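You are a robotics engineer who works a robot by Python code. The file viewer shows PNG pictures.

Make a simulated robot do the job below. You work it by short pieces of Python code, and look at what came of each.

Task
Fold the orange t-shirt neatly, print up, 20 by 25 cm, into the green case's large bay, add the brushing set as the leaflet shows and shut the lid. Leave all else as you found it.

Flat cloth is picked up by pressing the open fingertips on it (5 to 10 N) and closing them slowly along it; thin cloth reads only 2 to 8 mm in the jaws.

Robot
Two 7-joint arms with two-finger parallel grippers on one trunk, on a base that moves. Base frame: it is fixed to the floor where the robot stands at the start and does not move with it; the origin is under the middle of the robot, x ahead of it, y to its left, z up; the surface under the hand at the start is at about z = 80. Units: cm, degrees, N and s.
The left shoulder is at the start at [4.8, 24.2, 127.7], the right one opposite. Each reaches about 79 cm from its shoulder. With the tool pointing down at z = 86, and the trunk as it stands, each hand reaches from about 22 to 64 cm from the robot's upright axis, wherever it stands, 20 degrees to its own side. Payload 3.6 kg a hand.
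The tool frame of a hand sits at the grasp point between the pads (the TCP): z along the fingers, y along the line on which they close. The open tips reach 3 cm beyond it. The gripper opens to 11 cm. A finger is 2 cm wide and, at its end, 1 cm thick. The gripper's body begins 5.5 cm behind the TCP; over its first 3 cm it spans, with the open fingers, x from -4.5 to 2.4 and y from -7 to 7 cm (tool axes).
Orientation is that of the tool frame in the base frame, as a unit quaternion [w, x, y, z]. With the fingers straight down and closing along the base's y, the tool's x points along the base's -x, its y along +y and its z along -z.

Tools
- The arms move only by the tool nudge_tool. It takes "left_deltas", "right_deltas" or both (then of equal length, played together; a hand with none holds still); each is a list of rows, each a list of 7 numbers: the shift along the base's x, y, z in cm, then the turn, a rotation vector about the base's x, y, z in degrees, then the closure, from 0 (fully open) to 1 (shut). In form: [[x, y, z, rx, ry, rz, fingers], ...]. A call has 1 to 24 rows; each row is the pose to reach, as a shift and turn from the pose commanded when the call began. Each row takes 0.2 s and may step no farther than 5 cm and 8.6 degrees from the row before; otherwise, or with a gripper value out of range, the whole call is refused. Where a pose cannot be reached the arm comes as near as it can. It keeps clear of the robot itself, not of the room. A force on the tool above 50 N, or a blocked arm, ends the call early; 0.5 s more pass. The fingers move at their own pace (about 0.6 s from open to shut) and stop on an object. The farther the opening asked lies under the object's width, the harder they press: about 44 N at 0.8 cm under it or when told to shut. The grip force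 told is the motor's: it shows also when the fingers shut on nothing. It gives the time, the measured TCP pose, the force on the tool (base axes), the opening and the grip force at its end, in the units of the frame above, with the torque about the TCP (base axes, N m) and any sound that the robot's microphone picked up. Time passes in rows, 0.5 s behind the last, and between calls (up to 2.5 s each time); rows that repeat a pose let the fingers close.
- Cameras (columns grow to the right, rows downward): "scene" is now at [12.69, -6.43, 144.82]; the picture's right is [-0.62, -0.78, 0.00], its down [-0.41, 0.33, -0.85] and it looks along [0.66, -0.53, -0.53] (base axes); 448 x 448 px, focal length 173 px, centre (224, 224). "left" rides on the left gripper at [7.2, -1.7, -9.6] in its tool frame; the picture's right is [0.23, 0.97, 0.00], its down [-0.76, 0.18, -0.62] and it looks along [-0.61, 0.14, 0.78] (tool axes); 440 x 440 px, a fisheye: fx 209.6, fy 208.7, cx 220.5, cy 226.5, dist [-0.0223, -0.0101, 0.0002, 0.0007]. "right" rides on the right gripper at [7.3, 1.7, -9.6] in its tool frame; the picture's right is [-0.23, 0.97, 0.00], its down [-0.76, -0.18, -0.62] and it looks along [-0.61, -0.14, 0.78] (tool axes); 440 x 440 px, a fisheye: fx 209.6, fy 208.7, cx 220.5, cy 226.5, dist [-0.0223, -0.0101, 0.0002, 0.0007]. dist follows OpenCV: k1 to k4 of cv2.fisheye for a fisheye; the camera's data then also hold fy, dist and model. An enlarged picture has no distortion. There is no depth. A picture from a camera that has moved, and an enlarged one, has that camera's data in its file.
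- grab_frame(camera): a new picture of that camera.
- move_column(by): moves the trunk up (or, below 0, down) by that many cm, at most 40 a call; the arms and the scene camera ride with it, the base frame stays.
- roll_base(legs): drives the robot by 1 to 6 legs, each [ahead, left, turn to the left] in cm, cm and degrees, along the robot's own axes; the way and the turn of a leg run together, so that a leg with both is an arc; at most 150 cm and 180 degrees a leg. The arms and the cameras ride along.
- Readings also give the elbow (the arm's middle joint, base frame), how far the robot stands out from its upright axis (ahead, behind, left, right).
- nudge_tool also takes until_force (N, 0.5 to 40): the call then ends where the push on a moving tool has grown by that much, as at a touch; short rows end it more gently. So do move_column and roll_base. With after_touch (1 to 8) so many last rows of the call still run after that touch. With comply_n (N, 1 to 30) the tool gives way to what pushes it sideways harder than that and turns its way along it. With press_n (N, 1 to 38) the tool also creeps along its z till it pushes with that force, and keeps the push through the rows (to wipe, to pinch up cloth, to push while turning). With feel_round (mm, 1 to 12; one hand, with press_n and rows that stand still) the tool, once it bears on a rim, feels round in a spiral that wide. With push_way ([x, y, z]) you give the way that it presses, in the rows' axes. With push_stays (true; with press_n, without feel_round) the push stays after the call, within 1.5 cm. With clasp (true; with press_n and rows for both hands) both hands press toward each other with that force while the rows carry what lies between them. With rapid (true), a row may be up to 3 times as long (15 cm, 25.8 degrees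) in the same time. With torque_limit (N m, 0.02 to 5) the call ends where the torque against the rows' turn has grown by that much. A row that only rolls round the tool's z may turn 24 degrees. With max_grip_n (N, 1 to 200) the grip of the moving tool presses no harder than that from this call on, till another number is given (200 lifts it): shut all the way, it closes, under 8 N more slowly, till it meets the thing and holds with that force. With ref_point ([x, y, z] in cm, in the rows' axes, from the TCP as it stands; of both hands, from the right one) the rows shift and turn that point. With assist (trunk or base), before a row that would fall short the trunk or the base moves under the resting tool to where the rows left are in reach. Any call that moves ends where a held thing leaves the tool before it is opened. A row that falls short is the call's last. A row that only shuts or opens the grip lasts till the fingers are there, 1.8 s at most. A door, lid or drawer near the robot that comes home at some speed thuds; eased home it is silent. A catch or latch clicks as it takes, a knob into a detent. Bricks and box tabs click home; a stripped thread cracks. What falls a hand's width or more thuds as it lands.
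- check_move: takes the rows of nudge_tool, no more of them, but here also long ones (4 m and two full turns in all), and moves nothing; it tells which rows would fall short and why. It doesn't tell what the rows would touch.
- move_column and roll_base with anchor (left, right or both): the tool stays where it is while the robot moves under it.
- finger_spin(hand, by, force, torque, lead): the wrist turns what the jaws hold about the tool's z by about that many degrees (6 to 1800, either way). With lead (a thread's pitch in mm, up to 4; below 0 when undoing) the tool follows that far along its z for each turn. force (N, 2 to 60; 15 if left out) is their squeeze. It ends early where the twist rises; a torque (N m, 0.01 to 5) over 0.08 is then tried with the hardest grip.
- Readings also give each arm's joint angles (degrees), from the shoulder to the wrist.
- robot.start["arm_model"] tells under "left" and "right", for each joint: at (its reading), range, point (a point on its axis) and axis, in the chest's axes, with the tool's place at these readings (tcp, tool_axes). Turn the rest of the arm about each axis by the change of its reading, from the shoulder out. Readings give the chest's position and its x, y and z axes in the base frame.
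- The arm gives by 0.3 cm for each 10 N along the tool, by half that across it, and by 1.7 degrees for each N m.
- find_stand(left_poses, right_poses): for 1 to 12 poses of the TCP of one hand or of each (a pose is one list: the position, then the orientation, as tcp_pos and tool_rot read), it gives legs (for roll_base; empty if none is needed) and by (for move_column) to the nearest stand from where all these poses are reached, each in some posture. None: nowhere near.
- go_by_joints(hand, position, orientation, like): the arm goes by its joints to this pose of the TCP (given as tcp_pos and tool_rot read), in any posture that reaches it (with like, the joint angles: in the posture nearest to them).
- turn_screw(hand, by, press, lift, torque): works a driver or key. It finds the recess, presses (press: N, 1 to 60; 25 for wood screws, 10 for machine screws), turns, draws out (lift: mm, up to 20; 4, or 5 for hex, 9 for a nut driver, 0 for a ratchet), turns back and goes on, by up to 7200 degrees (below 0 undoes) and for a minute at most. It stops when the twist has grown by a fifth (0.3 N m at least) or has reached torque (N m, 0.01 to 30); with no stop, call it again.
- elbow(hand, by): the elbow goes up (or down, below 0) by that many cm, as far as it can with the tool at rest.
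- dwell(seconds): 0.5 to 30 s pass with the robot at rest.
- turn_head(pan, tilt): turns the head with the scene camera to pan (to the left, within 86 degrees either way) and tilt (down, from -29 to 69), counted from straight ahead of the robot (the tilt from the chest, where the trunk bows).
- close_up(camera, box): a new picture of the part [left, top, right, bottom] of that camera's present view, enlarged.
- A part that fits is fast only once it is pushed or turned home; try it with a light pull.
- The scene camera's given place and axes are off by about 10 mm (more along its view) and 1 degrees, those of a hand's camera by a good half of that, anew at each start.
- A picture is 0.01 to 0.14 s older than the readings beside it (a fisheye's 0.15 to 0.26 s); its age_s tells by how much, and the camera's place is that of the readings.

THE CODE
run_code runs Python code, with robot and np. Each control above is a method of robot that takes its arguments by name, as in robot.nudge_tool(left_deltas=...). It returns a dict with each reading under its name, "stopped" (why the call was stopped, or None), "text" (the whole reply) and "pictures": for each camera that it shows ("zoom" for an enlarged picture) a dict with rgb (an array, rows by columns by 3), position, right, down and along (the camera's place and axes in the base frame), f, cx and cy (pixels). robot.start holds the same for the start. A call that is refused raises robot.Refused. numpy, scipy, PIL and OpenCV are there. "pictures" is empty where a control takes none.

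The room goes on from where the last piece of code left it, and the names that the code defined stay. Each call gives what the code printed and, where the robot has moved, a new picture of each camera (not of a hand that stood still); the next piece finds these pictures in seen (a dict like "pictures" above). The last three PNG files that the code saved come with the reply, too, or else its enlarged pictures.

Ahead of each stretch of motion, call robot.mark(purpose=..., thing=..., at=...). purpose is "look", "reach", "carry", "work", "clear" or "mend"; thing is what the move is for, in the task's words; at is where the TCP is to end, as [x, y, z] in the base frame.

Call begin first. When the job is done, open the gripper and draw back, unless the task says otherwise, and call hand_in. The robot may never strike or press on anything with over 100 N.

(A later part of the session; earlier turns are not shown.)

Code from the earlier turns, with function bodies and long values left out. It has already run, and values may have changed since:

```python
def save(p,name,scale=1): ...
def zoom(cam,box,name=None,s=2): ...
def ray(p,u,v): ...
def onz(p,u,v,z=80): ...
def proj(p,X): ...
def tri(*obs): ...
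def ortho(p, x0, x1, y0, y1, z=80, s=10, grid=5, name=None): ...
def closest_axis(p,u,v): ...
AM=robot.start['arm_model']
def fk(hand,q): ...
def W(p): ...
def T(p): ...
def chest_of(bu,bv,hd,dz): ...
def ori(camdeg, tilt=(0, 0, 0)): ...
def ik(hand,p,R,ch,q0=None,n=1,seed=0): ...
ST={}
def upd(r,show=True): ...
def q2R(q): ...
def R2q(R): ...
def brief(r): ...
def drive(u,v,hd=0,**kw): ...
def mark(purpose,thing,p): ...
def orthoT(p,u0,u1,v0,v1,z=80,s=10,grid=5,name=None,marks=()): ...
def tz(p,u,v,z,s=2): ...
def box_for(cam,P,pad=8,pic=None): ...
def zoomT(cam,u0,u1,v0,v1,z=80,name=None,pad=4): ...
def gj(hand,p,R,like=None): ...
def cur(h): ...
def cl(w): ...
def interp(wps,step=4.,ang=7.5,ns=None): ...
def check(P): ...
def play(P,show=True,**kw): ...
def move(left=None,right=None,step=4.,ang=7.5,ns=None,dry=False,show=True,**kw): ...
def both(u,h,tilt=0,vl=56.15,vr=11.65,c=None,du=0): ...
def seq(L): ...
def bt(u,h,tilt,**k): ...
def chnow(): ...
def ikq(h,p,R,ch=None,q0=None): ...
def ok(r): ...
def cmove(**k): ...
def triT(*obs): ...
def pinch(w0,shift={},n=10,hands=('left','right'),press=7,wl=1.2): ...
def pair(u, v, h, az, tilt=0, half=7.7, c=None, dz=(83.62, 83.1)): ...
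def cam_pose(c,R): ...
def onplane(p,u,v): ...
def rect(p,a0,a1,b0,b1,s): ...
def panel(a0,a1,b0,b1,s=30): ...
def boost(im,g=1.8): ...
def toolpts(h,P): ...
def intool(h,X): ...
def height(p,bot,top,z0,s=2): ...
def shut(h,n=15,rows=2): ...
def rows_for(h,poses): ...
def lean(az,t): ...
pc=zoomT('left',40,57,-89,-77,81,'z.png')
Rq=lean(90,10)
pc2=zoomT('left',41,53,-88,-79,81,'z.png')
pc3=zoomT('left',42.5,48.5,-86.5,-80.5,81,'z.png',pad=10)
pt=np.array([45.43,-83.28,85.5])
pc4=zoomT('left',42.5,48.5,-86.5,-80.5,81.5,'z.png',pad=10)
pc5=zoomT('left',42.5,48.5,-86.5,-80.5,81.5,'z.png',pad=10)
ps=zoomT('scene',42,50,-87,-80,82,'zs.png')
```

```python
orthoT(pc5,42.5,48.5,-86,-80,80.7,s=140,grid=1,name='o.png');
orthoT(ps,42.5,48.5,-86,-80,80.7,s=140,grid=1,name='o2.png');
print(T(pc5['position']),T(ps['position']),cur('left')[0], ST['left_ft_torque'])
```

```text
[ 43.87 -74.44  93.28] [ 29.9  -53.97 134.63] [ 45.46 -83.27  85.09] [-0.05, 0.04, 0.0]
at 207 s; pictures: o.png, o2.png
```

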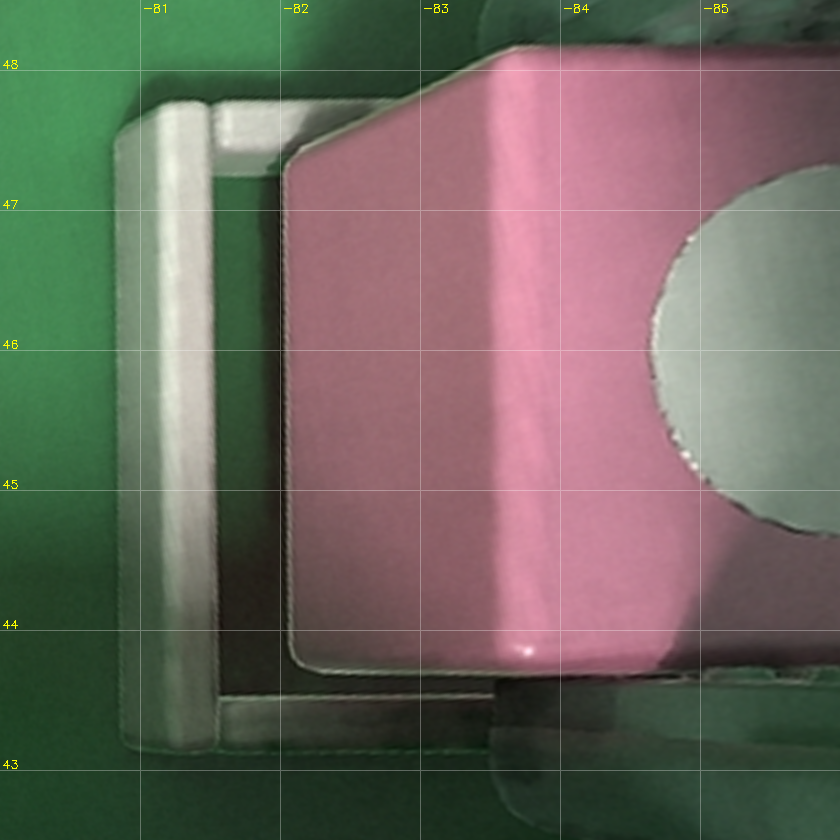

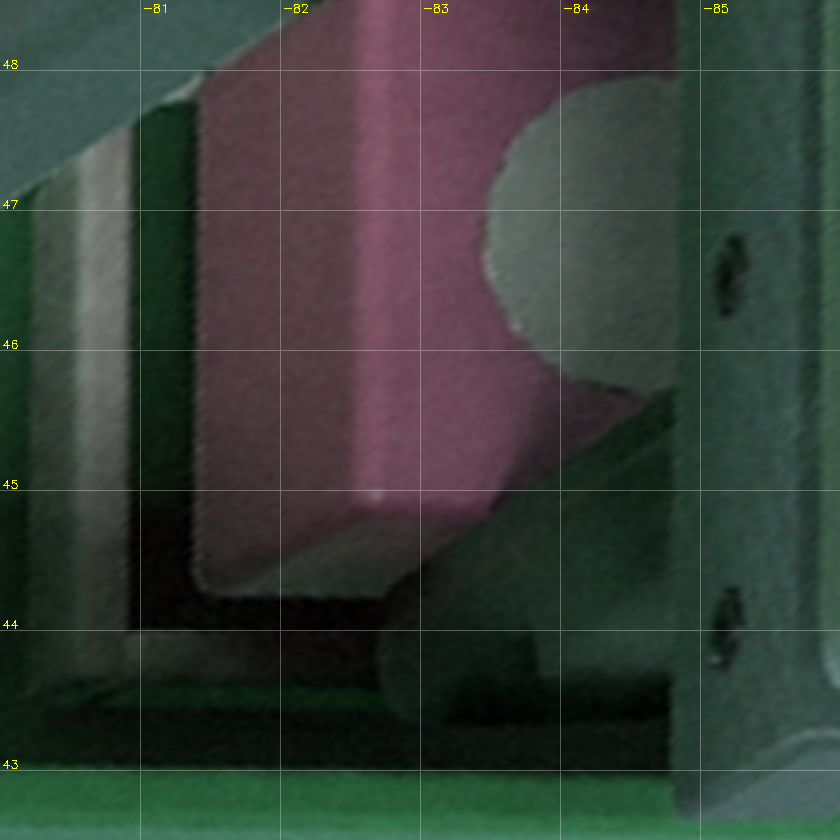

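```python
r=move(left=[((45.39,-83.02,85.1),Rq,None),((45.39,-83.02,83.5),Rq,None)],ns=[1,6],until_force=3.5)
pc5=zoomT('left',42.5,48.5,-86.5,-80.5,81.5,'z.png',pad=10)
ps=zoomT('scene',42,50,-87,-80,82,'zs.png')
```

```text
t 208.5 stopped: stopped in row 5 (left hand): the force on the tool changed by as much as was asked; the commanded pose now lies on the row's line, as far along as the tool got
  left T [45.41, -83.06, 84.62] z [0.0, -0.17, -0.98] x [0.0, 0.98, -0.17] F [0.5, 1.3, 2.0] w 3.72 g 11.2 q [74.0, 19.0, -91.0, 94.0, 87.0, -91.0, 70.0] el [63.0, -57.0, 108.0]
  right T [24.54, -92.51, 97.0] z [0.0, 0.0, -1.0] x [-0.55, 0.84, 0.0] F [0.1, -0.5, -0.1] w 6.37 g 0.0 q [105.0, 47.0, -106.0, 116.0, 118.0, -94.0, 97.0] el [-4.0, -96.0, 122.0]
  > left joints allow a turn about the tool's z of: [240.0, -100.0]
  > stopped in row 5 (left hand): the force on the tool changed by as much as was asked; the commanded pose now lies on the row's line, as far along as the tool got
  base [ 16.8 -45.5] -56.0 chest z 120.02
at 208 s; pictures: scene, left, z.png, zs.png
```

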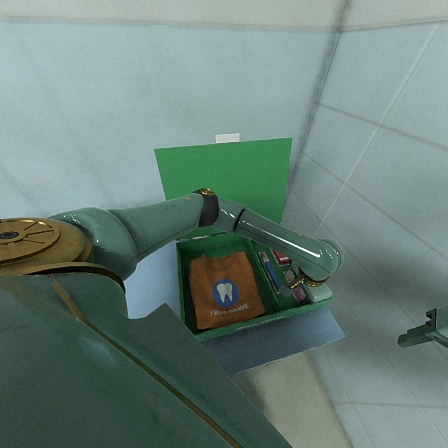

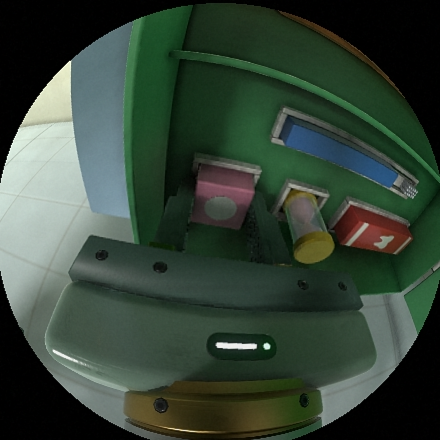

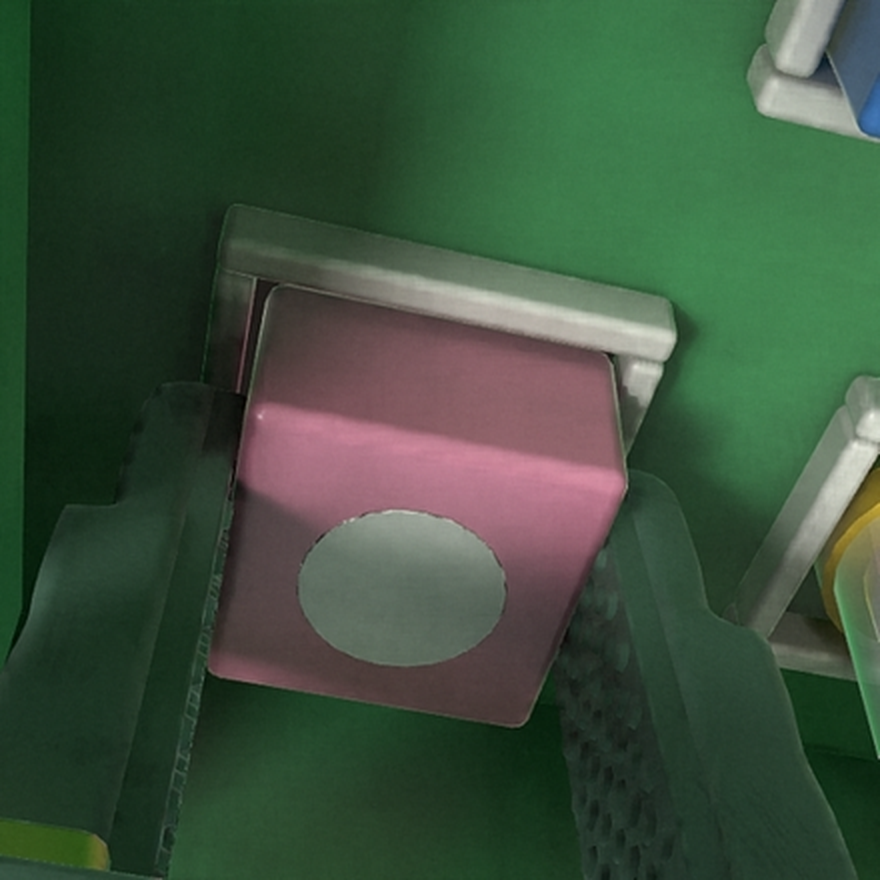

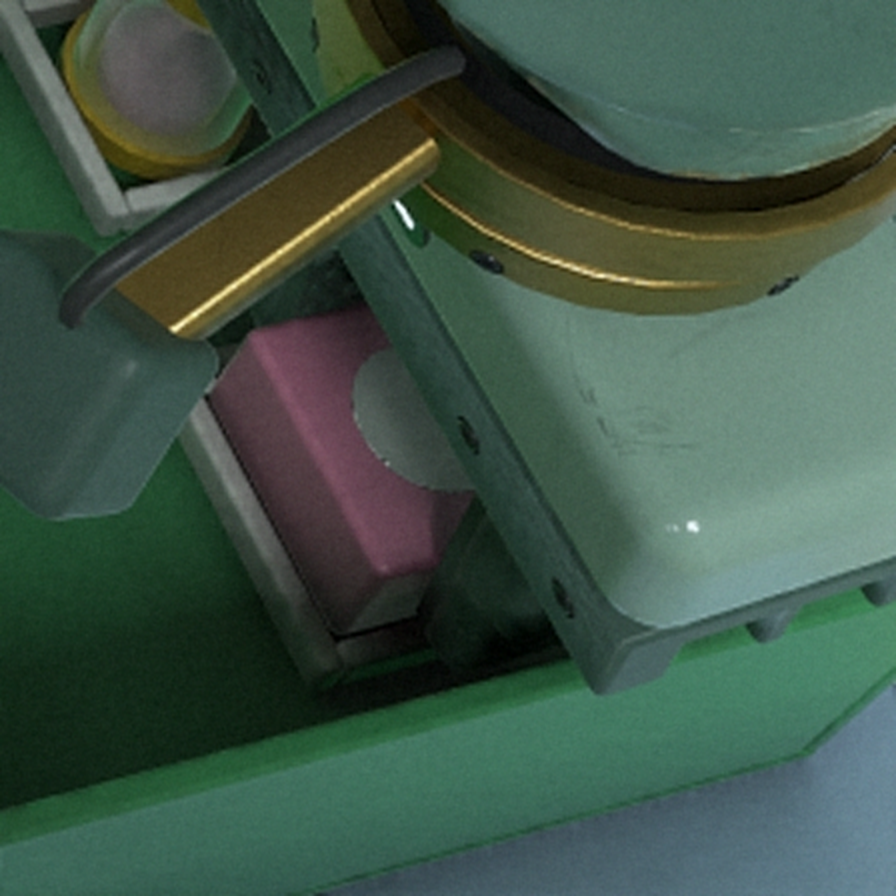

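```python
orthoT(pc5,42.5,48.5,-86,-80,80.7,s=140,grid=1,name='o.png');
orthoT(ps,42.5,48.5,-86,-80,80.7,s=140,grid=1,name='o2.png');
print(ST['left_ft_force'],ST['left_ft_torque'])
r=robot.grab_frame(camera='left');print({k:v for k,v in r.items() if 'ft' in k and 'left' in k and k!='left_joint angles'})
```

```text
[0.5, 1.3, 2.0] [-0.01, 0.06, -0.02]
{}
at 208 s; pictures: o.png, o2.png
```

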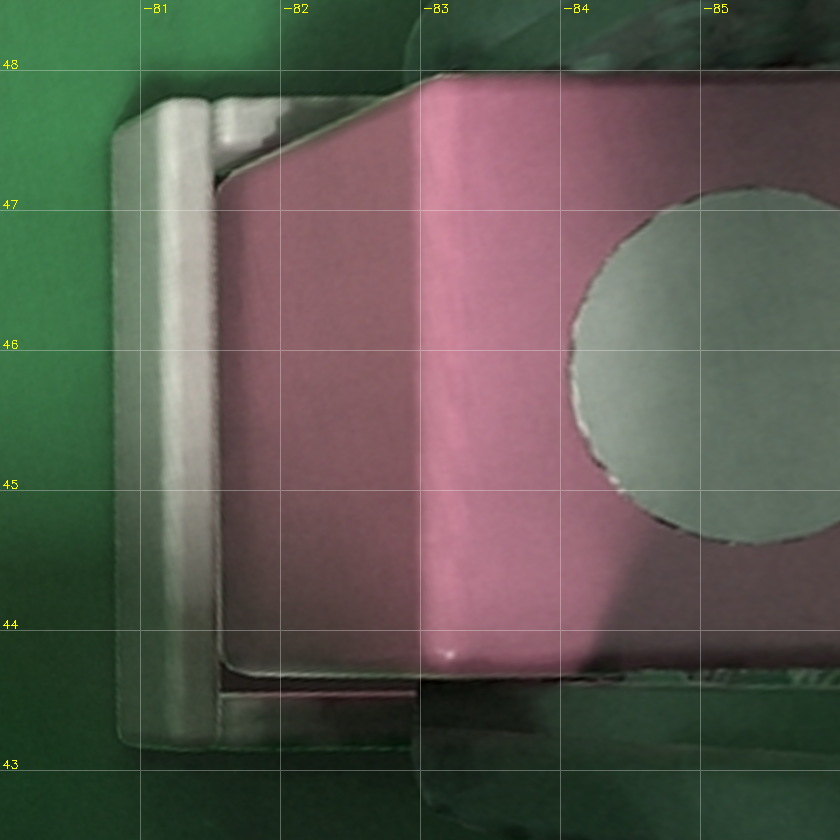

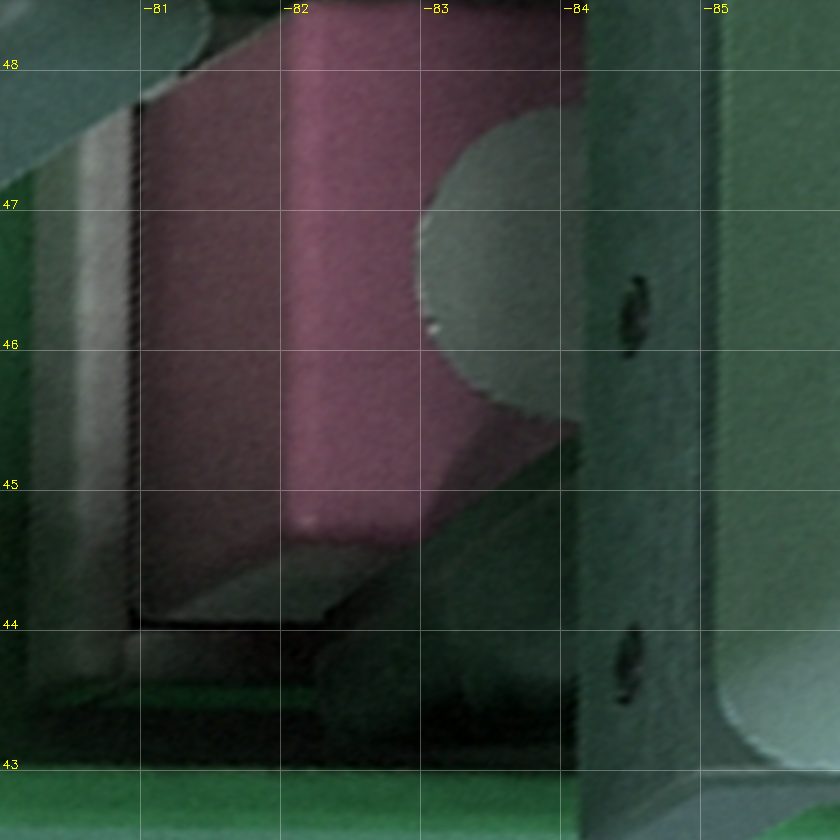

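```python
mark('clear','floss',(45.6,-82.5,93))
r=move(left=[(None,None,cl(4.45)),((45.42,-83.02,89.5),None,None),((45.8,-82.5,93),None,None)],ns=[2,2,1])
pc6=zoomT('left',42,56,-87,-76,81.5,'z.png',pad=10)
ps=zoomT('scene',40,72,-88,-70,82,'zs.png')
pt0=zoomT('scene',78,86,-72,-60,116,'zt.png',pad=12)
```

```text
t 210.0 stopped: None
  left T [45.79, -82.4, 93.04] z [0.0, -0.18, -0.98] x [0.0, 0.98, -0.18] F [0.3, 0.3, 0.8] w 4.43 g 0.1 q [84.0, 22.0, -88.0, 102.0, 100.0, -99.0, 77.0] el [65.0, -57.0, 113.0]
  right T [24.55, -92.53, 96.99] z [0.0, 0.0, -1.0] x [-0.55, 0.84, 0.0] F [-0.1, -0.7, -0.1] w 6.37 g 0.0 q [105.0, 47.0, -106.0, 116.0, 118.0, -94.0, 97.0] el [-4.0, -96.0, 122.0]
  > left joints allow a turn about the tool's z of: [250.0, -100.0]
  base [ 16.8 -45.5] -56.0 chest z 120.03
at 210 s; pictures: scene, left, z.png, zs.png, zt.png
```

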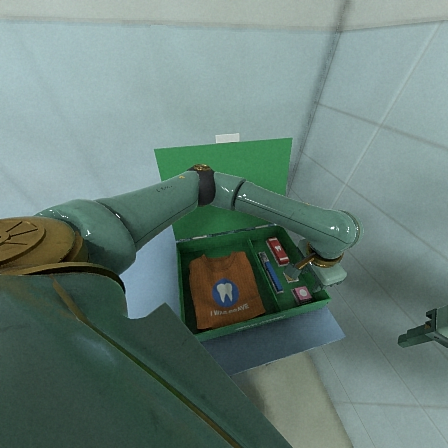

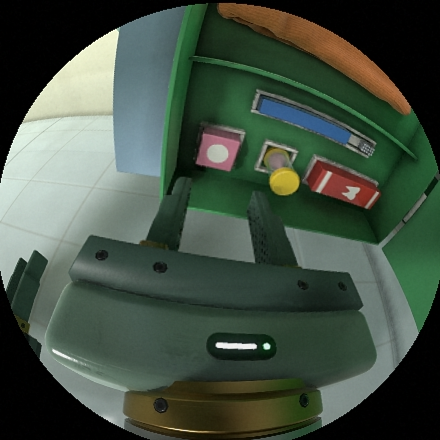

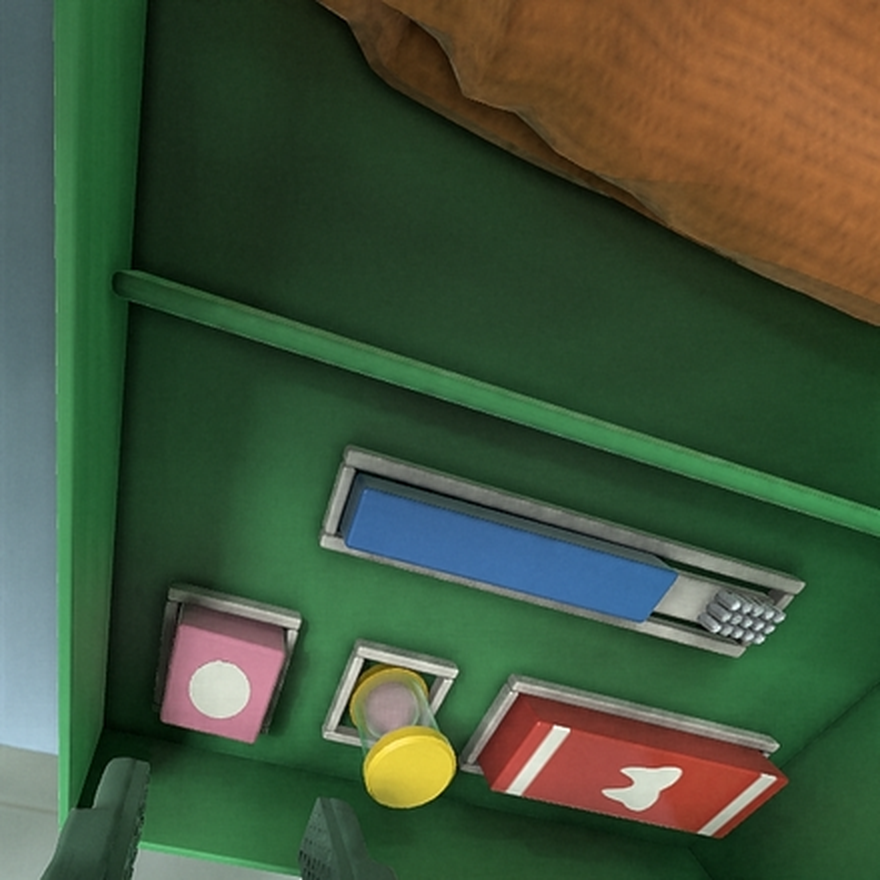

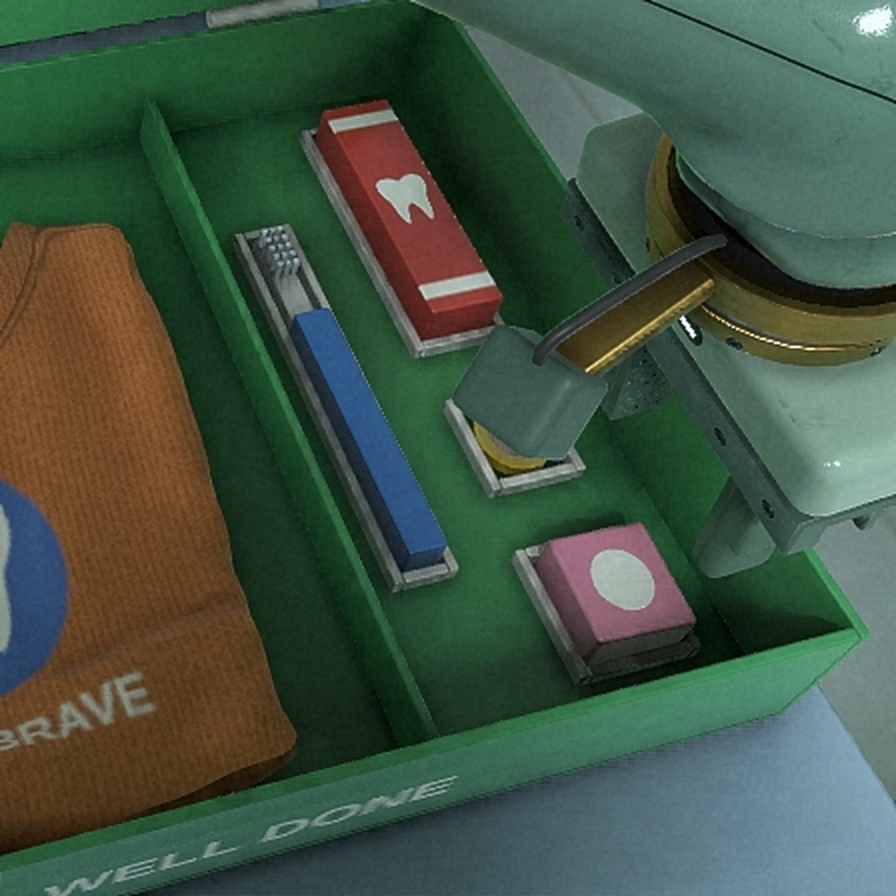

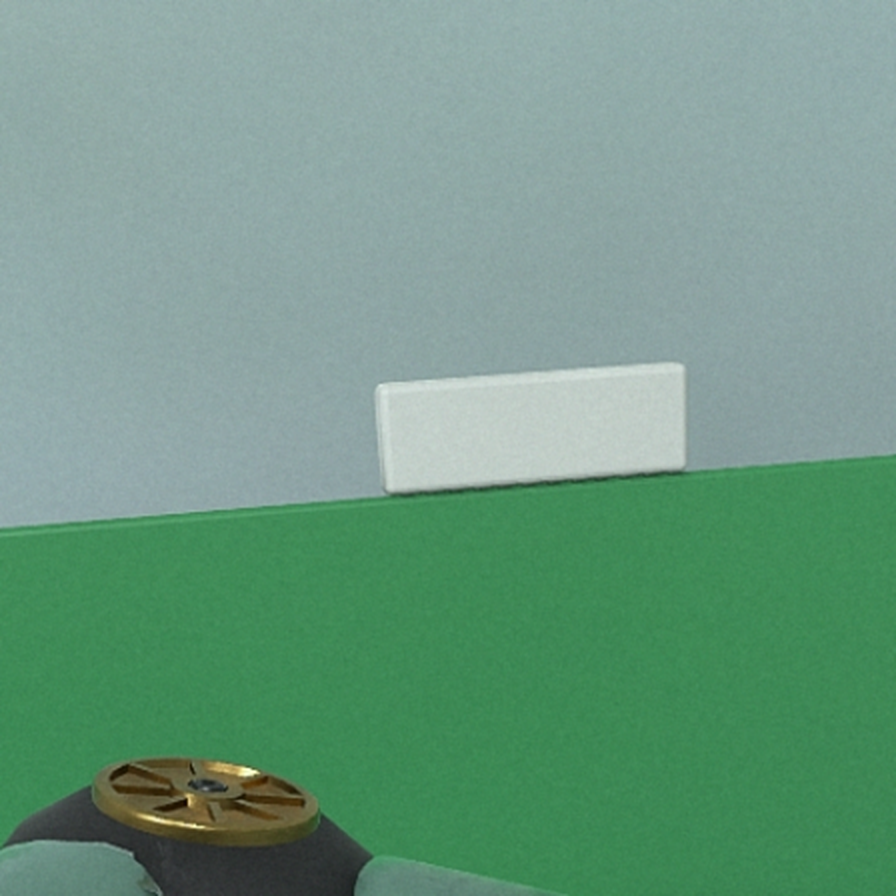

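```python
import os
print([f for f in os.listdir('.') if f.endswith('.png')])
h1=zoom('left',[370,160,440,250],'h1.png')
h2=zoomT('scene',69,74,-88,-44,87,'h2.png',pad=6)
orthoT(pc6,42,56,-88,-78,82.5,s=60,grid=2,name='o.png');
print(np.array(AM['left']['range']),ST['trunk travel left (down, up)'],ST['chest axes'],ST['stands out'])
```

```text
['a.png', 'c.png', 's.png', 'l.png', 'z.png', 'zt.png', 'o2.png', 'o.png', 'zs.png', 'b.png']
[[ -66.  170.]
 [ -23.  147.]
 [-147.  147.]
 [   2.  144.]
 [-164.  164.]
 [-164.  164.]
 [-172.  172.]] [-31.4, 44.9] [[0.5034, -0.8533, -0.1361], [0.8613, 0.5081, 0.0001], [0.0691, -0.1172, 0.9907]] [51.0, 30.0, 38.0, 52.0]
at 210 s; pictures: h1.png, h2.png, o.png
```

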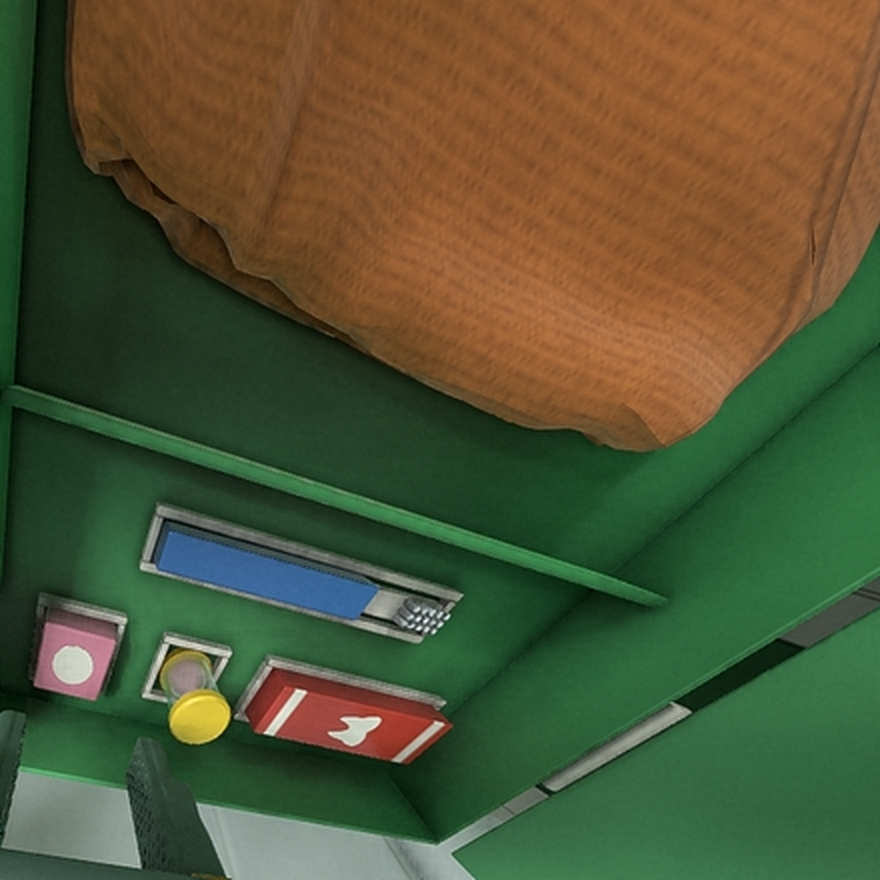

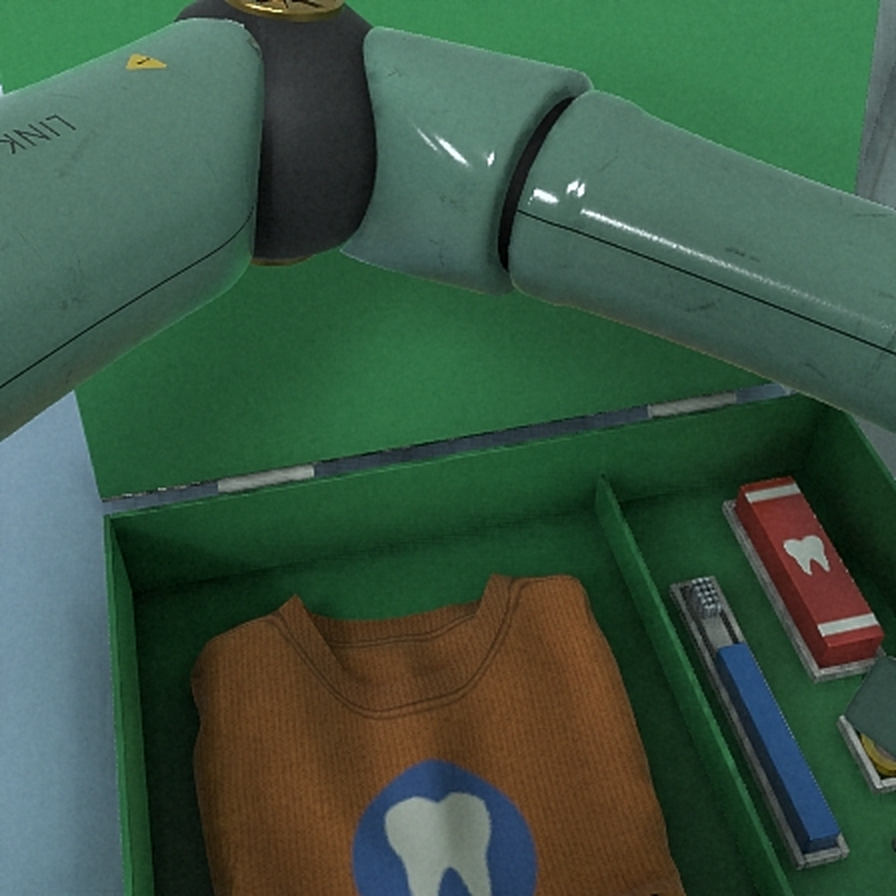

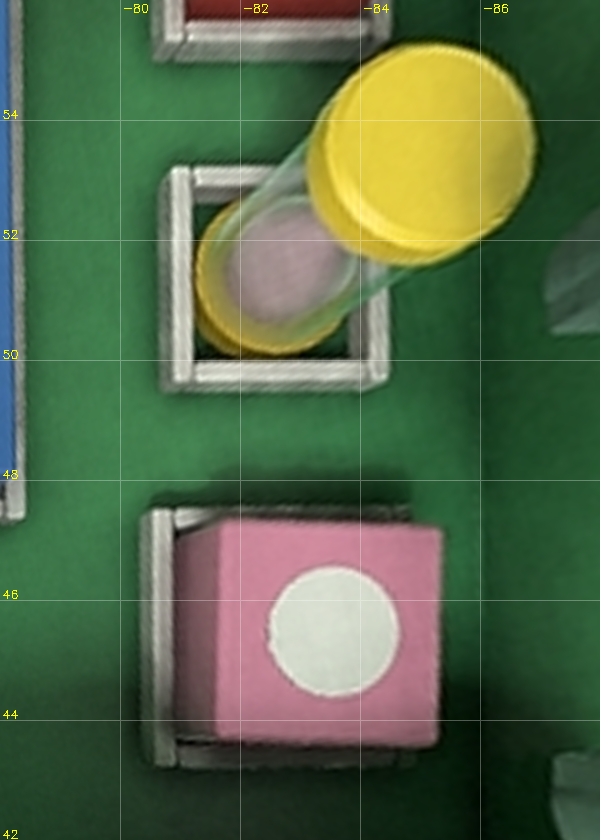

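```python
print('knuckle ends',triT((h1,683,711),(h2,650,412)),triT((h1,550,788),(h2,735,399)))
print('divider top',triT((h1,668,600),(h2,603,475)))
print('back right inner corner',triT((h1,437,842),(h2,836,394)))
for z in (87.0,87.3,87.6):
    print(z,[tz(h2,*x,z).round(2).tolist() for x in [(218,485),(314,472),(650,412),(735,399)]],[tz(h1,*x,z).round(2).tolist() for x in [(683,711),(550,788)]])
ht=zoomT('scene',80,84,-88,-44,115,'h3.png',pad=8)
```

```text
knuckle ends (array([ 72.22, -77.2 ,  85.93]), [0.02, 0.02]) (array([ 71.86, -82.22,  86.1 ]), [0.05, 0.05])
divider top (array([ 71.36, -74.35,  81.97]), [0.22, 0.22])
back right inner corner (array([ 70.83, -87.92,  86.06]), [0.03, 0.03])
87.0 [[71.84, -52.92, 87.0], [71.5, -57.92, 87.0], [71.28, -76.67, 87.0], [71.06, -81.64, 87.0]] [[70.26, -76.95, 87.0], [70.25, -81.76, 87.0]]
87.3 [[71.57, -52.92, 87.3], [71.23, -57.9, 87.3], [71.02, -76.53, 87.3], [70.8, -81.47, 87.3]] [[69.71, -76.88, 87.3], [69.69, -81.58, 87.3]]
87.6 [[71.31, -52.93, 87.6], [70.97, -57.87, 87.6], [70.75, -76.39, 87.6], [70.54, -81.29, 87.6]] [[69.15, -76.8, 87.6], [69.14, -81.4, 87.6]]
at 210 s; pictures: h3.png
```

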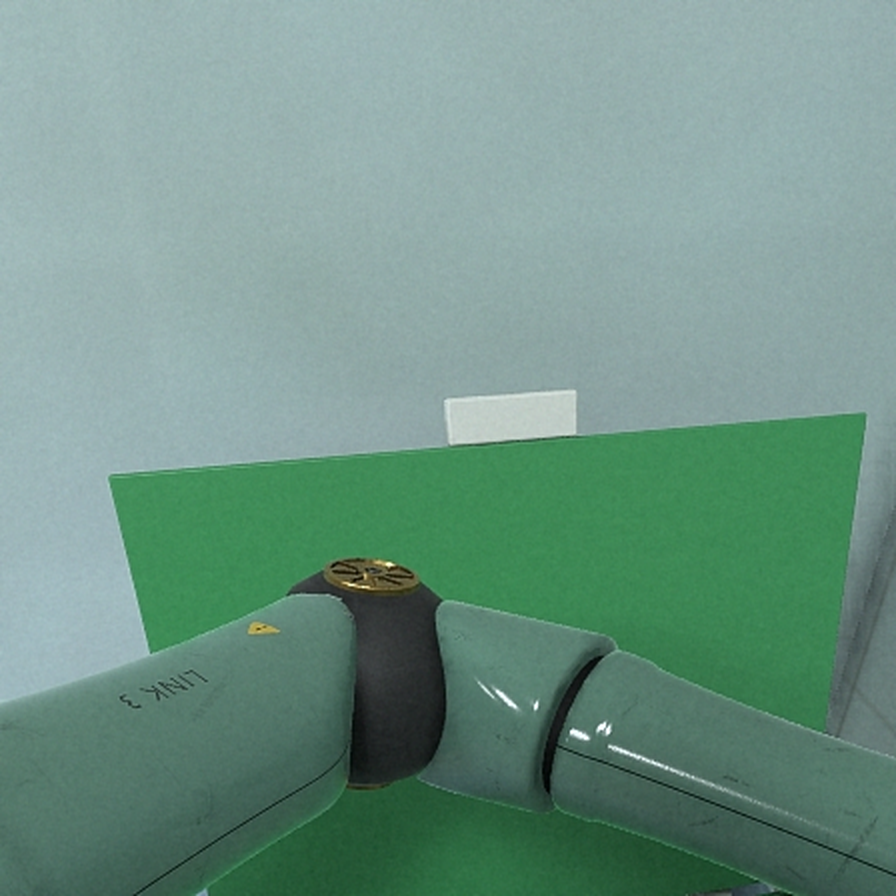

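```python
print('rim corner',triT((pc,457,611),(pc2,30,849)))
o=T(ht['position'])
def ray(p,x,y):
    d=tz(p,x,y,100)-T(p['position']);return d/np.linalg.norm(d)
H=np.array([71.9,0,86.5])
for L in (30,30.5,31):
    pts=[]
    for x in [(110,478),(865,413),(447,446),(576,435)]:
        d=ray(ht,*x);ts=np.arange(40,80,.02);P=o+ts[:,None]*d;rr=np.hypot(P[:,0]-H[0],P[:,2]-H[2])
        # far intersection
        i0=np.argmin(rr);i=i0+np.argmin(abs(rr[i0:]-L));j=np.argmin(abs(rr[:i0+1]-L));pts.append((P[i].round(1).tolist(),round(float(rr[i0]),1)))
    print(L,pts)
for wd in (41.2,41.6,42):
    d1,d2=ray(ht,110,478),ray(ht,865,413)
    t1=1/d1[0];t2=1/d2[0];s=wd/np.linalg.norm(d1*t1-d2*t2)
    a,b=o+d1*t1*s,o+d2*t2*s;print(wd,a.round(1),b.round(1),[ (o+ray(ht,*x)/ray(ht,*x)[0]*s).round(1).tolist() for x in [(447,446),(576,435),(445,399),(576,390)]])
def lidpose(al,be,cam,H=np.array([71.5,-66.3,86.5]),rad=32.0,piv=2.0):
    a=np.radians(al);P=H+rad*np.array([-np.cos(a),0,np.sin(a)])
    R=ori(cam,(0,-(90-be),0))   # be<90: fingers point forward-down
    return P-piv*R[:,2],R
for cam in (180,0):
  for b0,b1 in ((90,90),(80,85),(100,90)):
    q=ST['left_joint angles'];print('cam',cam,b0,b1)
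    for f in (.25,.5,.75):
        p=np.array([45.8,-82.4,93])*(1-f)+f*np.array([70,-66,122]);e,q,el=ikq('left',p,ori(90+(cam-90)*f),q0=q)
    for al in (110,90,70,50,30,15,0):
        p,R=lidpose(al,b1+(b0-b1)*al/110,cam);e,q,el=ikq('left',p,R,q0=q);print('  ',al,p.round(1),R[:,2].round(2),e,q,el)
```

```text
rim corner (array([ 40.96, -88.05,  86.39]), [0.13, 0.13])
Traceback (most recent call last):
  File "code12", line 8, in tz
    def tz(p,u,v,z,s=2): return T(onz(p,u/s,v/s,z))
                                  ~~~^^^^^^^^^^^^^
  File "code3", line 25, in onz
    o,d=ray(p,u,v); return o+d*(z-o[2])/d[2]
        ~~~^^^^^^^
  File "code109", line 4, in ray
    d=tz(p,x,y,100)-T(p['position']);return d/np.linalg.norm(d)
      ~~^^^^^^^^^^^
  File "code12", line 8, in tz
    def tz(p,u,v,z,s=2): return T(onz(p,u/s,v/s,z))
                                  ~~~^^^^^^^^^^^^^
RecursionError: maximum recursion depth exceeded
at 210 s; pictures: none, as the robot has not moved
```

```python
import linecache
src=''.join(linecache.getlines('code3'))
exec(src[src.index('def ray'):src.index('def onz')])
o=T(ht['position'])
def rayT(p,x,y): return T(ray(p,x/2,y/2)[1])
for wd in (41.2,41.6,42):
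    d1,d2=rayT(ht,110,478),rayT(ht,865,413)
    t1=1/d1[0];t2=1/d2[0];s_=wd/np.linalg.norm(d1*t1-d2*t2)
    a,b=o+d1*t1*s_,o+d2*t2*s_;print(wd,a.round(1),b.round(1),[ (o+rayT(ht,*x)/rayT(ht,*x)[0]*s_).round(1).tolist() for x in [(447,446),(576,435),(445,399),(576,390)]])
print([tz(h2,*x,86.4).round(1) for x in [(104,516),(836,394)]])
def lidpose(al,be,cam,H=np.array([71.5,-66.8,86.5]),rad=32.0,piv=2.0):
    a=np.radians(al);P=H+rad*np.array([-np.cos(a),0,np.sin(a)])
    R=ori(cam,(0,-(90-be),0))   # be<90: fingers point forward-down
    return P-piv*R[:,2],R
for cam in (180,0):
  for b0,b1 in ((90,90),(80,85),(100,90)):
    q=ST['left_joint angles'];print('cam',cam,b0,b1)
    for f in (.25,.5,.75):
        p=np.array([45.8,-82.4,93])*(1-f)+f*np.array([70,-66,122]);e,q,el=ikq('left',p,ori(90+(cam-90)*f),q0=q)
    for al in (110,90,70,50,30,15,0):
        p,R=lidpose(al,b1+(b0-b1)*al/110,cam);e,q,el=ikq('left',p,R,q0=q);print('  ',al,p.round(1),R[:,2].round(2),e,q,el)
```

```text
41.2 [ 80.1 -47.3 115.9] [ 80.1 -88.5 115.6] [[80.1, -64.2, 115.9], [80.1, -71.3, 115.9], [80.1, -64.2, 118.2], [80.1, -71.1, 118.1]]
41.6 [ 80.6 -47.2 115.7] [ 80.6 -88.8 115.4] [[80.6, -64.3, 115.7], [80.6, -71.4, 115.7], [80.6, -64.3, 118.1], [80.6, -71.3, 117.9]]
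42 [ 81.  -47.2 115.6] [ 81.  -89.2 115.2] [[81.0, -64.4, 115.6], [81.0, -71.6, 115.5], [81.0, -64.4, 117.9], [81.0, -71.4, 117.8]]
[array([ 71.7, -47. ,  86.4]), array([ 70.5, -87.7,  86.4])]
cam 180 90 90
   110 [ 82.4 -66.8 118.6] [ 0.  0. -1.] 0.0 [127.0, 50.0, -106.0, 65.0, 152.0, -131.0, 118.0] [70.0, -42.0, 130.0]
   90 [ 71.5 -66.8 120.5] [ 0.  0. -1.] 0.0 [137.0, 53.0, -110.0, 90.0, 159.0, -128.0, 137.0] [69.0, -39.0, 132.0]
   70 [ 60.6 -66.8 118.6] [ 0.  0. -1.] 0.0 [140.0, 51.0, -109.0, 110.0, 158.0, -117.0, 151.0] [69.0, -39.0, 134.0]
   50 [ 50.9 -66.8 113. ] [ 0.  0. -1.] 0.0 [135.0, 44.0, -107.0, 125.0, 148.0, -101.0, 163.0] [68.0, -44.0, 134.0]
   30 [ 43.8 -66.8 104.5] [ 0.  0. -1.] 0.0 [130.0, 30.0, -114.0, 133.0, 130.0, -79.0, 172.0] [66.0, -51.0, 134.0]
   15 [ 40.6 -66.8  96.8] [ 0.  0. -1.] 0.0 [136.0, 9.0, -134.0, 133.0, 113.0, -46.0, 172.0] [57.0, -58.0, 138.0]
   0 [ 39.5 -66.8  88.5] [ 0.  0. -1.] 1.13 [131.0, -9.0, -147.0, 126.0, 103.0, -26.0, 172.0] [50.0, -64.0, 134.0]
cam 180 80 85
   110 [ 82.1 -66.8 118.5] [ 0.17  0.   -0.98] 0.0 [128.0, 53.0, -105.0, 76.0, 140.0, -126.0, 121.0] [70.0, -40.0, 130.0]
   90 [ 71.2 -66.8 120.5] [ 0.16  0.   -0.99] 0.0 [139.0, 53.0, -111.0, 96.0, 151.0, -127.0, 141.0] [69.0, -39.0, 133.0]
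   70 [ 60.3 -66.8 118.5] [ 0.14  0.   -0.99] 0.0 [142.0, 48.0, -110.0, 114.0, 153.0, -117.0, 156.0] [68.0, -40.0, 135.0]
   50 [ 50.7 -66.8 113. ] [ 0.13  0.   -0.99] 0.0 [137.0, 40.0, -108.0, 127.0, 146.0, -103.0, 169.0] [67.0, -45.0, 135.0]
   30 [ 43.6 -66.8 104.5] [ 0.11  0.   -0.99] 0.0 [139.0, 21.0, -122.0, 133.0, 129.0, -72.0, 172.0] [61.0, -52.0, 139.0]
   15 [ 40.4 -66.8  96.8] [ 0.1  0.  -1. ] 0.0 [143.0, -2.0, -138.0, 133.0, 116.0, -39.0, 172.0] [51.0, -59.0, 141.0]
   0 [ 39.3 -66.8  88.5] [ 0.09  0.   -1.  ] 1.43 [134.0, -17.0, -147.0, 125.0, 109.0, -26.0, 172.0] [46.0, -65.0, 135.0]
cam 180 100 90
   110 [ 82.8 -66.8 118.5] [-0.17  0.   -0.98] 0.0 [120.0, 47.0, -97.0, 52.0, 164.0, -146.0, 123.0] [70.0, -44.0, 128.0]
   90 [ 71.8 -66.8 120.5] [-0.14  0.   -0.99] 0.52 [136.0, 53.0, -111.0, 85.0, 164.0, -128.0, 133.0] [70.0, -39.0, 132.0]
   70 [ 60.8 -66.8 118.6] [-0.11  0.   -0.99] 0.0 [139.0, 52.0, -110.0, 107.0, 162.0, -116.0, 147.0] [69.0, -39.0, 133.0]
   50 [ 51.1 -66.8 113. ] [-0.08  0.   -1.  ] 0.0 [134.0, 46.0, -107.0, 124.0, 150.0, -98.0, 159.0] [69.0, -43.0, 133.0]
   30 [ 43.9 -66.8 104.5] [-0.05  0.   -1.  ] 0.0 [126.0, 33.0, -110.0, 133.0, 130.0, -82.0, 172.0] [67.0, -50.0, 132.0]
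   15 [ 40.6 -66.8  96.8] [-0.02  0.   -1.  ] 0.0 [134.0, 12.0, -133.0, 133.0, 112.0, -48.0, 172.0] [59.0, -57.0, 137.0]
   0 [ 39.5 -66.8  88.5] [ 0.  0. -1.] 1.13 [131.0, -9.0, -147.0, 126.0, 103.0, -26.0, 172.0] [50.0, -64.0, 134.0]
cam 0 90 90
   110 [ 82.4 -66.8 118.6] [ 0.  0. -1.] 0.0 [107.0, 50.0, -69.0, 65.0, 157.0, -164.0, -35.0] [71.0, -44.0, 124.0]
   90 [ 71.5 -66.8 120.5] [ 0.  0. -1.] 0.0 [120.0, 54.0, -85.0, 90.0, 164.0, -148.0, -25.0] [71.0, -40.0, 128.0]
   70 [ 60.6 -66.8 118.6] [ 0.  0. -1.] 0.0 [120.0, 52.0, -85.0, 110.0, 163.0, -136.0, -12.0] [71.0, -41.0, 128.0]
   50 [ 50.9 -66.8 113. ] [ 0.  0. -1.] 0.0 [114.0, 45.0, -83.0, 125.0, 152.0, -122.0, 0.0] [70.0, -46.0, 127.0]
   30 [ 43.8 -66.8 104.5] [ 0.  0. -1.] 0.0 [102.0, 34.0, -86.0, 133.0, 134.0, -113.0, 12.0] [69.0, -52.0, 122.0]
   15 [ 40.6 -66.8  96.8] [ 0.  0. -1.] 0.0 [90.0, 28.0, -92.0, 133.0, 117.0, -111.0, 17.0] [67.0, -55.0, 116.0]
   0 [ 39.5 -66.8  88.5] [ 0.  0. -1.] 0.0 [77.0, 27.0, -97.0, 128.0, 100.0, -108.0, 14.0] [65.0, -54.0, 109.0]
cam 0 80 85
   110 [ 82.1 -66.8 118.5] [ 0.17  0.   -0.98] 0.0 [103.0, 52.0, -63.0, 76.0, 148.0, -164.0, -31.0] [72.0, -43.0, 123.0]
   90 [ 71.2 -66.8 120.5] [ 0.16  0.   -0.99] 0.0 [116.0, 54.0, -78.0, 96.0, 162.0, -157.0, -14.0] [71.0, -41.0, 127.0]
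   70 [ 60.3 -66.8 118.5] [ 0.14  0.   -0.99] 0.0 [118.0, 50.0, -80.0, 114.0, 163.0, -146.0, 0.0] [71.0, -43.0, 128.0]
   50 [ 50.7 -66.8 113. ] [ 0.13  0.   -0.99] 0.0 [111.0, 41.0, -79.0, 127.0, 155.0, -133.0, 13.0] [70.0, -48.0, 126.0]
   30 [ 43.6 -66.8 104.5] [ 0.11  0.   -0.99] 0.0 [99.0, 30.0, -83.0, 133.0, 138.0, -126.0, 24.0] [67.0, -54.0, 121.0]
   15 [ 40.4 -66.8  96.8] [ 0.1  0.  -1. ] 0.0 [86.0, 24.0, -89.0, 133.0, 122.0, -125.0, 28.0] [65.0, -56.0, 114.0]
   0 [ 39.3 -66.8  88.5] [ 0.09  0.   -1.  ] 0.0 [72.0, 24.0, -93.0, 128.0, 104.0, -123.0, 22.0] [64.0, -54.0, 107.0]
cam 0 100 90
   110 [ 82.8 -66.8 118.5] [-0.17  0.   -0.98] 0.0 [117.0, 47.0, -90.0, 52.0, 164.0, -151.0, -53.0] [70.0, -44.0, 128.0]
   90 [ 71.8 -66.8 120.5] [-0.14  0.   -0.99] 0.52 [136.0, 53.0, -111.0, 85.0, 164.0, -128.0, -47.0] [70.0, -39.0, 132.0]
   70 [ 60.8 -66.8 118.6] [-0.11  0.   -0.99] 0.0 [139.0, 52.0, -110.0, 107.0, 162.0, -116.0, -33.0] [69.0, -39.0, 133.0]
   50 [ 51.1 -66.8 113. ] [-0.08  0.   -1.  ] 0.0 [134.0, 46.0, -107.0, 124.0, 150.0, -98.0, -21.0] [69.0, -43.0, 133.0]
   30 [ 43.9 -66.8 104.5] [-0.05  0.   -1.  ] 0.0 [124.0, 34.0, -108.0, 133.0, 130.0, -85.0, -7.0] [67.0, -50.0, 131.0]
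   15 [ 40.6 -66.8  96.8] [-0.02  0.   -1.  ] 0.0 [113.0, 25.0, -113.0, 133.0, 112.0, -80.0, 5.0] [66.0, -56.0, 126.0]
   0 [ 39.5 -66.8  88.5] [ 0.  0. -1.] 0.0 [100.0, 20.0, -119.0, 128.0, 96.0, -79.0, 10.0] [64.0, -58.0, 120.0]
at 210 s; pictures: none, as the robot has not moved
```

```python
print(chnow()[0],chnow()[1][:,2],chest_of(16.8,-45.5,-56,0)[0],chest_of(16.8,-45.5,-56,0)[1][:,2])
H0=np.array([71.5,-67.3,86.5])
for dz in (0,8):
 ch=chest_of(16.8,-45.5,-56,dz)
 for cam in (180,0):
  for b0,b1 in ((75,90),(85,95)):
    q=ST['left_joint angles'];print('dz',dz,'cam',cam,b0,b1)
    for f in (.25,.5,.75):
        p=np.array([45.8,-82.4,101+dz])*(1-f)+f*np.array([70,-66,122]);e,q,el=ikq('left',p,ori(90+(cam-90)*f),ch,q0=q)
    for al in (108,90,60,30,0):
        p,R=lidpose(al,b1+(b0-b1)*al/110,cam,H0);e,q,el=ikq('left',p,R,ch,q0=q);print('  ',al,p.round(1),e,q,el)
```

```text
[ 19.63 -49.73 120.03] [ 0.08 -0.11  0.99] [ 18.19 -47.65 127.84] [ 0.04 -0.06  1.  ]
dz 0 cam 180 75 90
   108 [ 80.9 -67.3 118.9] 0.0 [113.0, 53.0, -101.0, 81.0, 124.0, -115.0, 120.0] [70.0, -39.0, 134.0]
   90 [ 71.1 -67.3 120.5] 0.0 [121.0, 53.0, -106.0, 99.0, 134.0, -118.0, 139.0] [69.0, -39.0, 136.0]
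   60 [ 55.2 -67.3 116.2] 0.0 [121.0, 44.0, -107.0, 120.0, 135.0, -106.0, 162.0] [68.0, -43.0, 138.0]
   30 [ 43.6 -67.3 104.5] 0.0 [122.0, 20.0, -127.0, 127.0, 113.0, -67.0, 172.0] [62.0, -54.0, 140.0]
   0 [ 39.5 -67.3  88.5] 1.27 [107.0, -2.0, -147.0, 112.0, 95.0, -36.0, 172.0] [54.0, -63.0, 132.0]
dz 0 cam 180 85 95
   108 [ 81.2 -67.3 118.9] 0.0 [112.0, 51.0, -100.0, 71.0, 134.0, -118.0, 115.0] [70.0, -40.0, 134.0]
   90 [ 71.4 -67.3 120.5] 0.0 [119.0, 53.0, -104.0, 92.0, 141.0, -118.0, 133.0] [69.0, -39.0, 136.0]
   60 [ 55.5 -67.3 116.2] 0.0 [119.0, 47.0, -105.0, 117.0, 138.0, -104.0, 156.0] [69.0, -42.0, 137.0]
   30 [ 43.9 -67.3 104.5] 0.0 [107.0, 32.0, -112.0, 127.0, 114.0, -82.0, 172.0] [66.0, -51.0, 133.0]
   0 [ 39.7 -67.3  88.5] 0.0 [42.0, 27.0, -72.0, 114.0, 87.0, -117.0, 172.0] [59.0, -45.0, 105.0]
dz 0 cam 0 75 90
   108 [ 80.9 -67.3 118.9] 0.0 [88.0, 51.0, -62.0, 81.0, 122.0, -142.0, -47.0] [70.0, -41.0, 127.0]
   90 [ 71.1 -67.3 120.5] 0.0 [99.0, 53.0, -75.0, 99.0, 138.0, -142.0, -26.0] [70.0, -40.0, 130.0]
   60 [ 55.2 -67.3 116.2] 0.0 [100.0, 45.0, -82.0, 120.0, 140.0, -131.0, -2.0] [69.0, -44.0, 130.0]
   30 [ 43.6 -67.3 104.5] 0.0 [82.0, 31.0, -87.0, 127.0, 119.0, -121.0, 12.0] [66.0, -51.0, 122.0]
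   0 [ 39.5 -67.3  88.5] 0.0 [59.0, 26.0, -93.0, 114.0, 87.0, -105.0, -1.0] [62.0, -49.0, 111.0]
dz 0 cam 0 85 95
   108 [ 81.2 -67.3 118.9] 0.0 [88.0, 48.0, -58.0, 71.0, 132.0, -148.0, -47.0] [70.0, -42.0, 127.0]
   90 [ 71.4 -67.3 120.5] 0.0 [95.0, 53.0, -70.0, 92.0, 146.0, -145.0, -27.0] [70.0, -40.0, 129.0]
   60 [ 55.5 -67.3 116.2] 0.0 [93.0, 47.0, -74.0, 117.0, 144.0, -131.0, -5.0] [70.0, -43.0, 128.0]
   30 [ 43.9 -67.3 104.5] 0.0 [75.0, 34.0, -78.0, 126.0, 120.0, -121.0, 7.0] [67.0, -49.0, 119.0]
   0 [ 39.7 -67.3  88.5] 0.0 [53.0, 29.0, -84.0, 114.0, 87.0, -105.0, -7.0] [62.0, -47.0, 109.0]
dz 8 cam 180 75 90
   108 [ 80.9 -67.3 118.9] 0.0 [103.0, 55.0, -100.0, 84.0, 113.0, -104.0, 118.0] [70.0, -39.0, 138.0]
   90 [ 71.1 -67.3 120.5] 0.0 [109.0, 55.0, -104.0, 103.0, 121.0, -109.0, 137.0] [70.0, -39.0, 140.0]
   60 [ 55.2 -67.3 116.2] 0.0 [108.0, 45.0, -107.0, 122.0, 119.0, -102.0, 164.0] [69.0, -44.0, 140.0]
   30 [ 43.6 -67.3 104.5] 0.07 [123.0, 1.0, -147.0, 122.0, 99.0, -38.0, 172.0] [55.0, -60.0, 149.0]
   0 [ 39.5 -67.3  88.5] 0.0 [62.0, 22.0, -108.0, 102.0, 76.0, -83.0, 172.0] [61.0, -51.0, 119.0]
dz 8 cam 180 85 95
   108 [ 81.2 -67.3 118.9] 0.0 [102.0, 53.0, -98.0, 75.0, 124.0, -107.0, 111.0] [70.0, -40.0, 138.0]
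   90 [ 71.4 -67.3 120.5] 0.0 [108.0, 56.0, -101.0, 96.0, 129.0, -108.0, 130.0] [70.0, -38.0, 140.0]
   60 [ 55.5 -67.3 116.2] 0.0 [105.0, 48.0, -104.0, 119.0, 123.0, -98.0, 156.0] [70.0, -43.0, 139.0]
   30 [ 43.9 -67.3 104.5] 0.0 [96.0, 30.0, -116.0, 122.0, 100.0, -78.0, 172.0] [66.0, -52.0, 135.0]
   0 [ 39.7 -67.3  88.5] 0.0 [72.0, 20.0, -120.0, 102.0, 78.0, -66.0, 168.0] [62.0, -54.0, 123.0]
dz 8 cam 0 75 90
   108 [ 80.9 -67.3 118.9] 0.0 [81.0, 54.0, -66.0, 84.0, 109.0, -124.0, -56.0] [70.0, -39.0, 132.0]
   90 [ 71.1 -67.3 120.5] 0.0 [87.0, 55.0, -75.0, 103.0, 122.0, -129.0, -33.0] [70.0, -39.0, 134.0]
   60 [ 55.2 -67.3 116.2] 0.0 [88.0, 46.0, -83.0, 122.0, 124.0, -123.0, -6.0] [69.0, -44.0, 133.0]
   30 [ 43.6 -67.3 104.5] 0.0 [70.0, 31.0, -90.0, 123.0, 102.0, -116.0, 6.0] [65.0, -49.0, 124.0]
   0 [ 39.5 -67.3  88.5] 0.0 [52.0, 24.0, -96.0, 102.0, 74.0, -93.0, -11.0] [60.0, -48.0, 115.0]
dz 8 cam 0 85 95
   108 [ 81.2 -67.3 118.9] 0.0 [81.0, 51.0, -63.0, 75.0, 118.0, -128.0, -59.0] [70.0, -41.0, 132.0]
   90 [ 71.4 -67.3 120.5] 0.0 [85.0, 55.0, -70.0, 96.0, 129.0, -129.0, -38.0] [70.0, -39.0, 133.0]
   60 [ 55.5 -67.3 116.2] 0.0 [83.0, 48.0, -77.0, 119.0, 126.0, -121.0, -13.0] [70.0, -42.0, 132.0]
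   30 [ 43.9 -67.3 104.5] 0.0 [66.0, 34.0, -84.0, 122.0, 103.0, -112.0, -2.0] [65.0, -47.0, 123.0]
   0 [ 39.7 -67.3  88.5] 0.0 [48.0, 26.0, -90.0, 102.0, 75.0, -91.0, -18.0] [60.0, -46.0, 115.0]
at 210 s; pictures: none, as the robot has not moved
```

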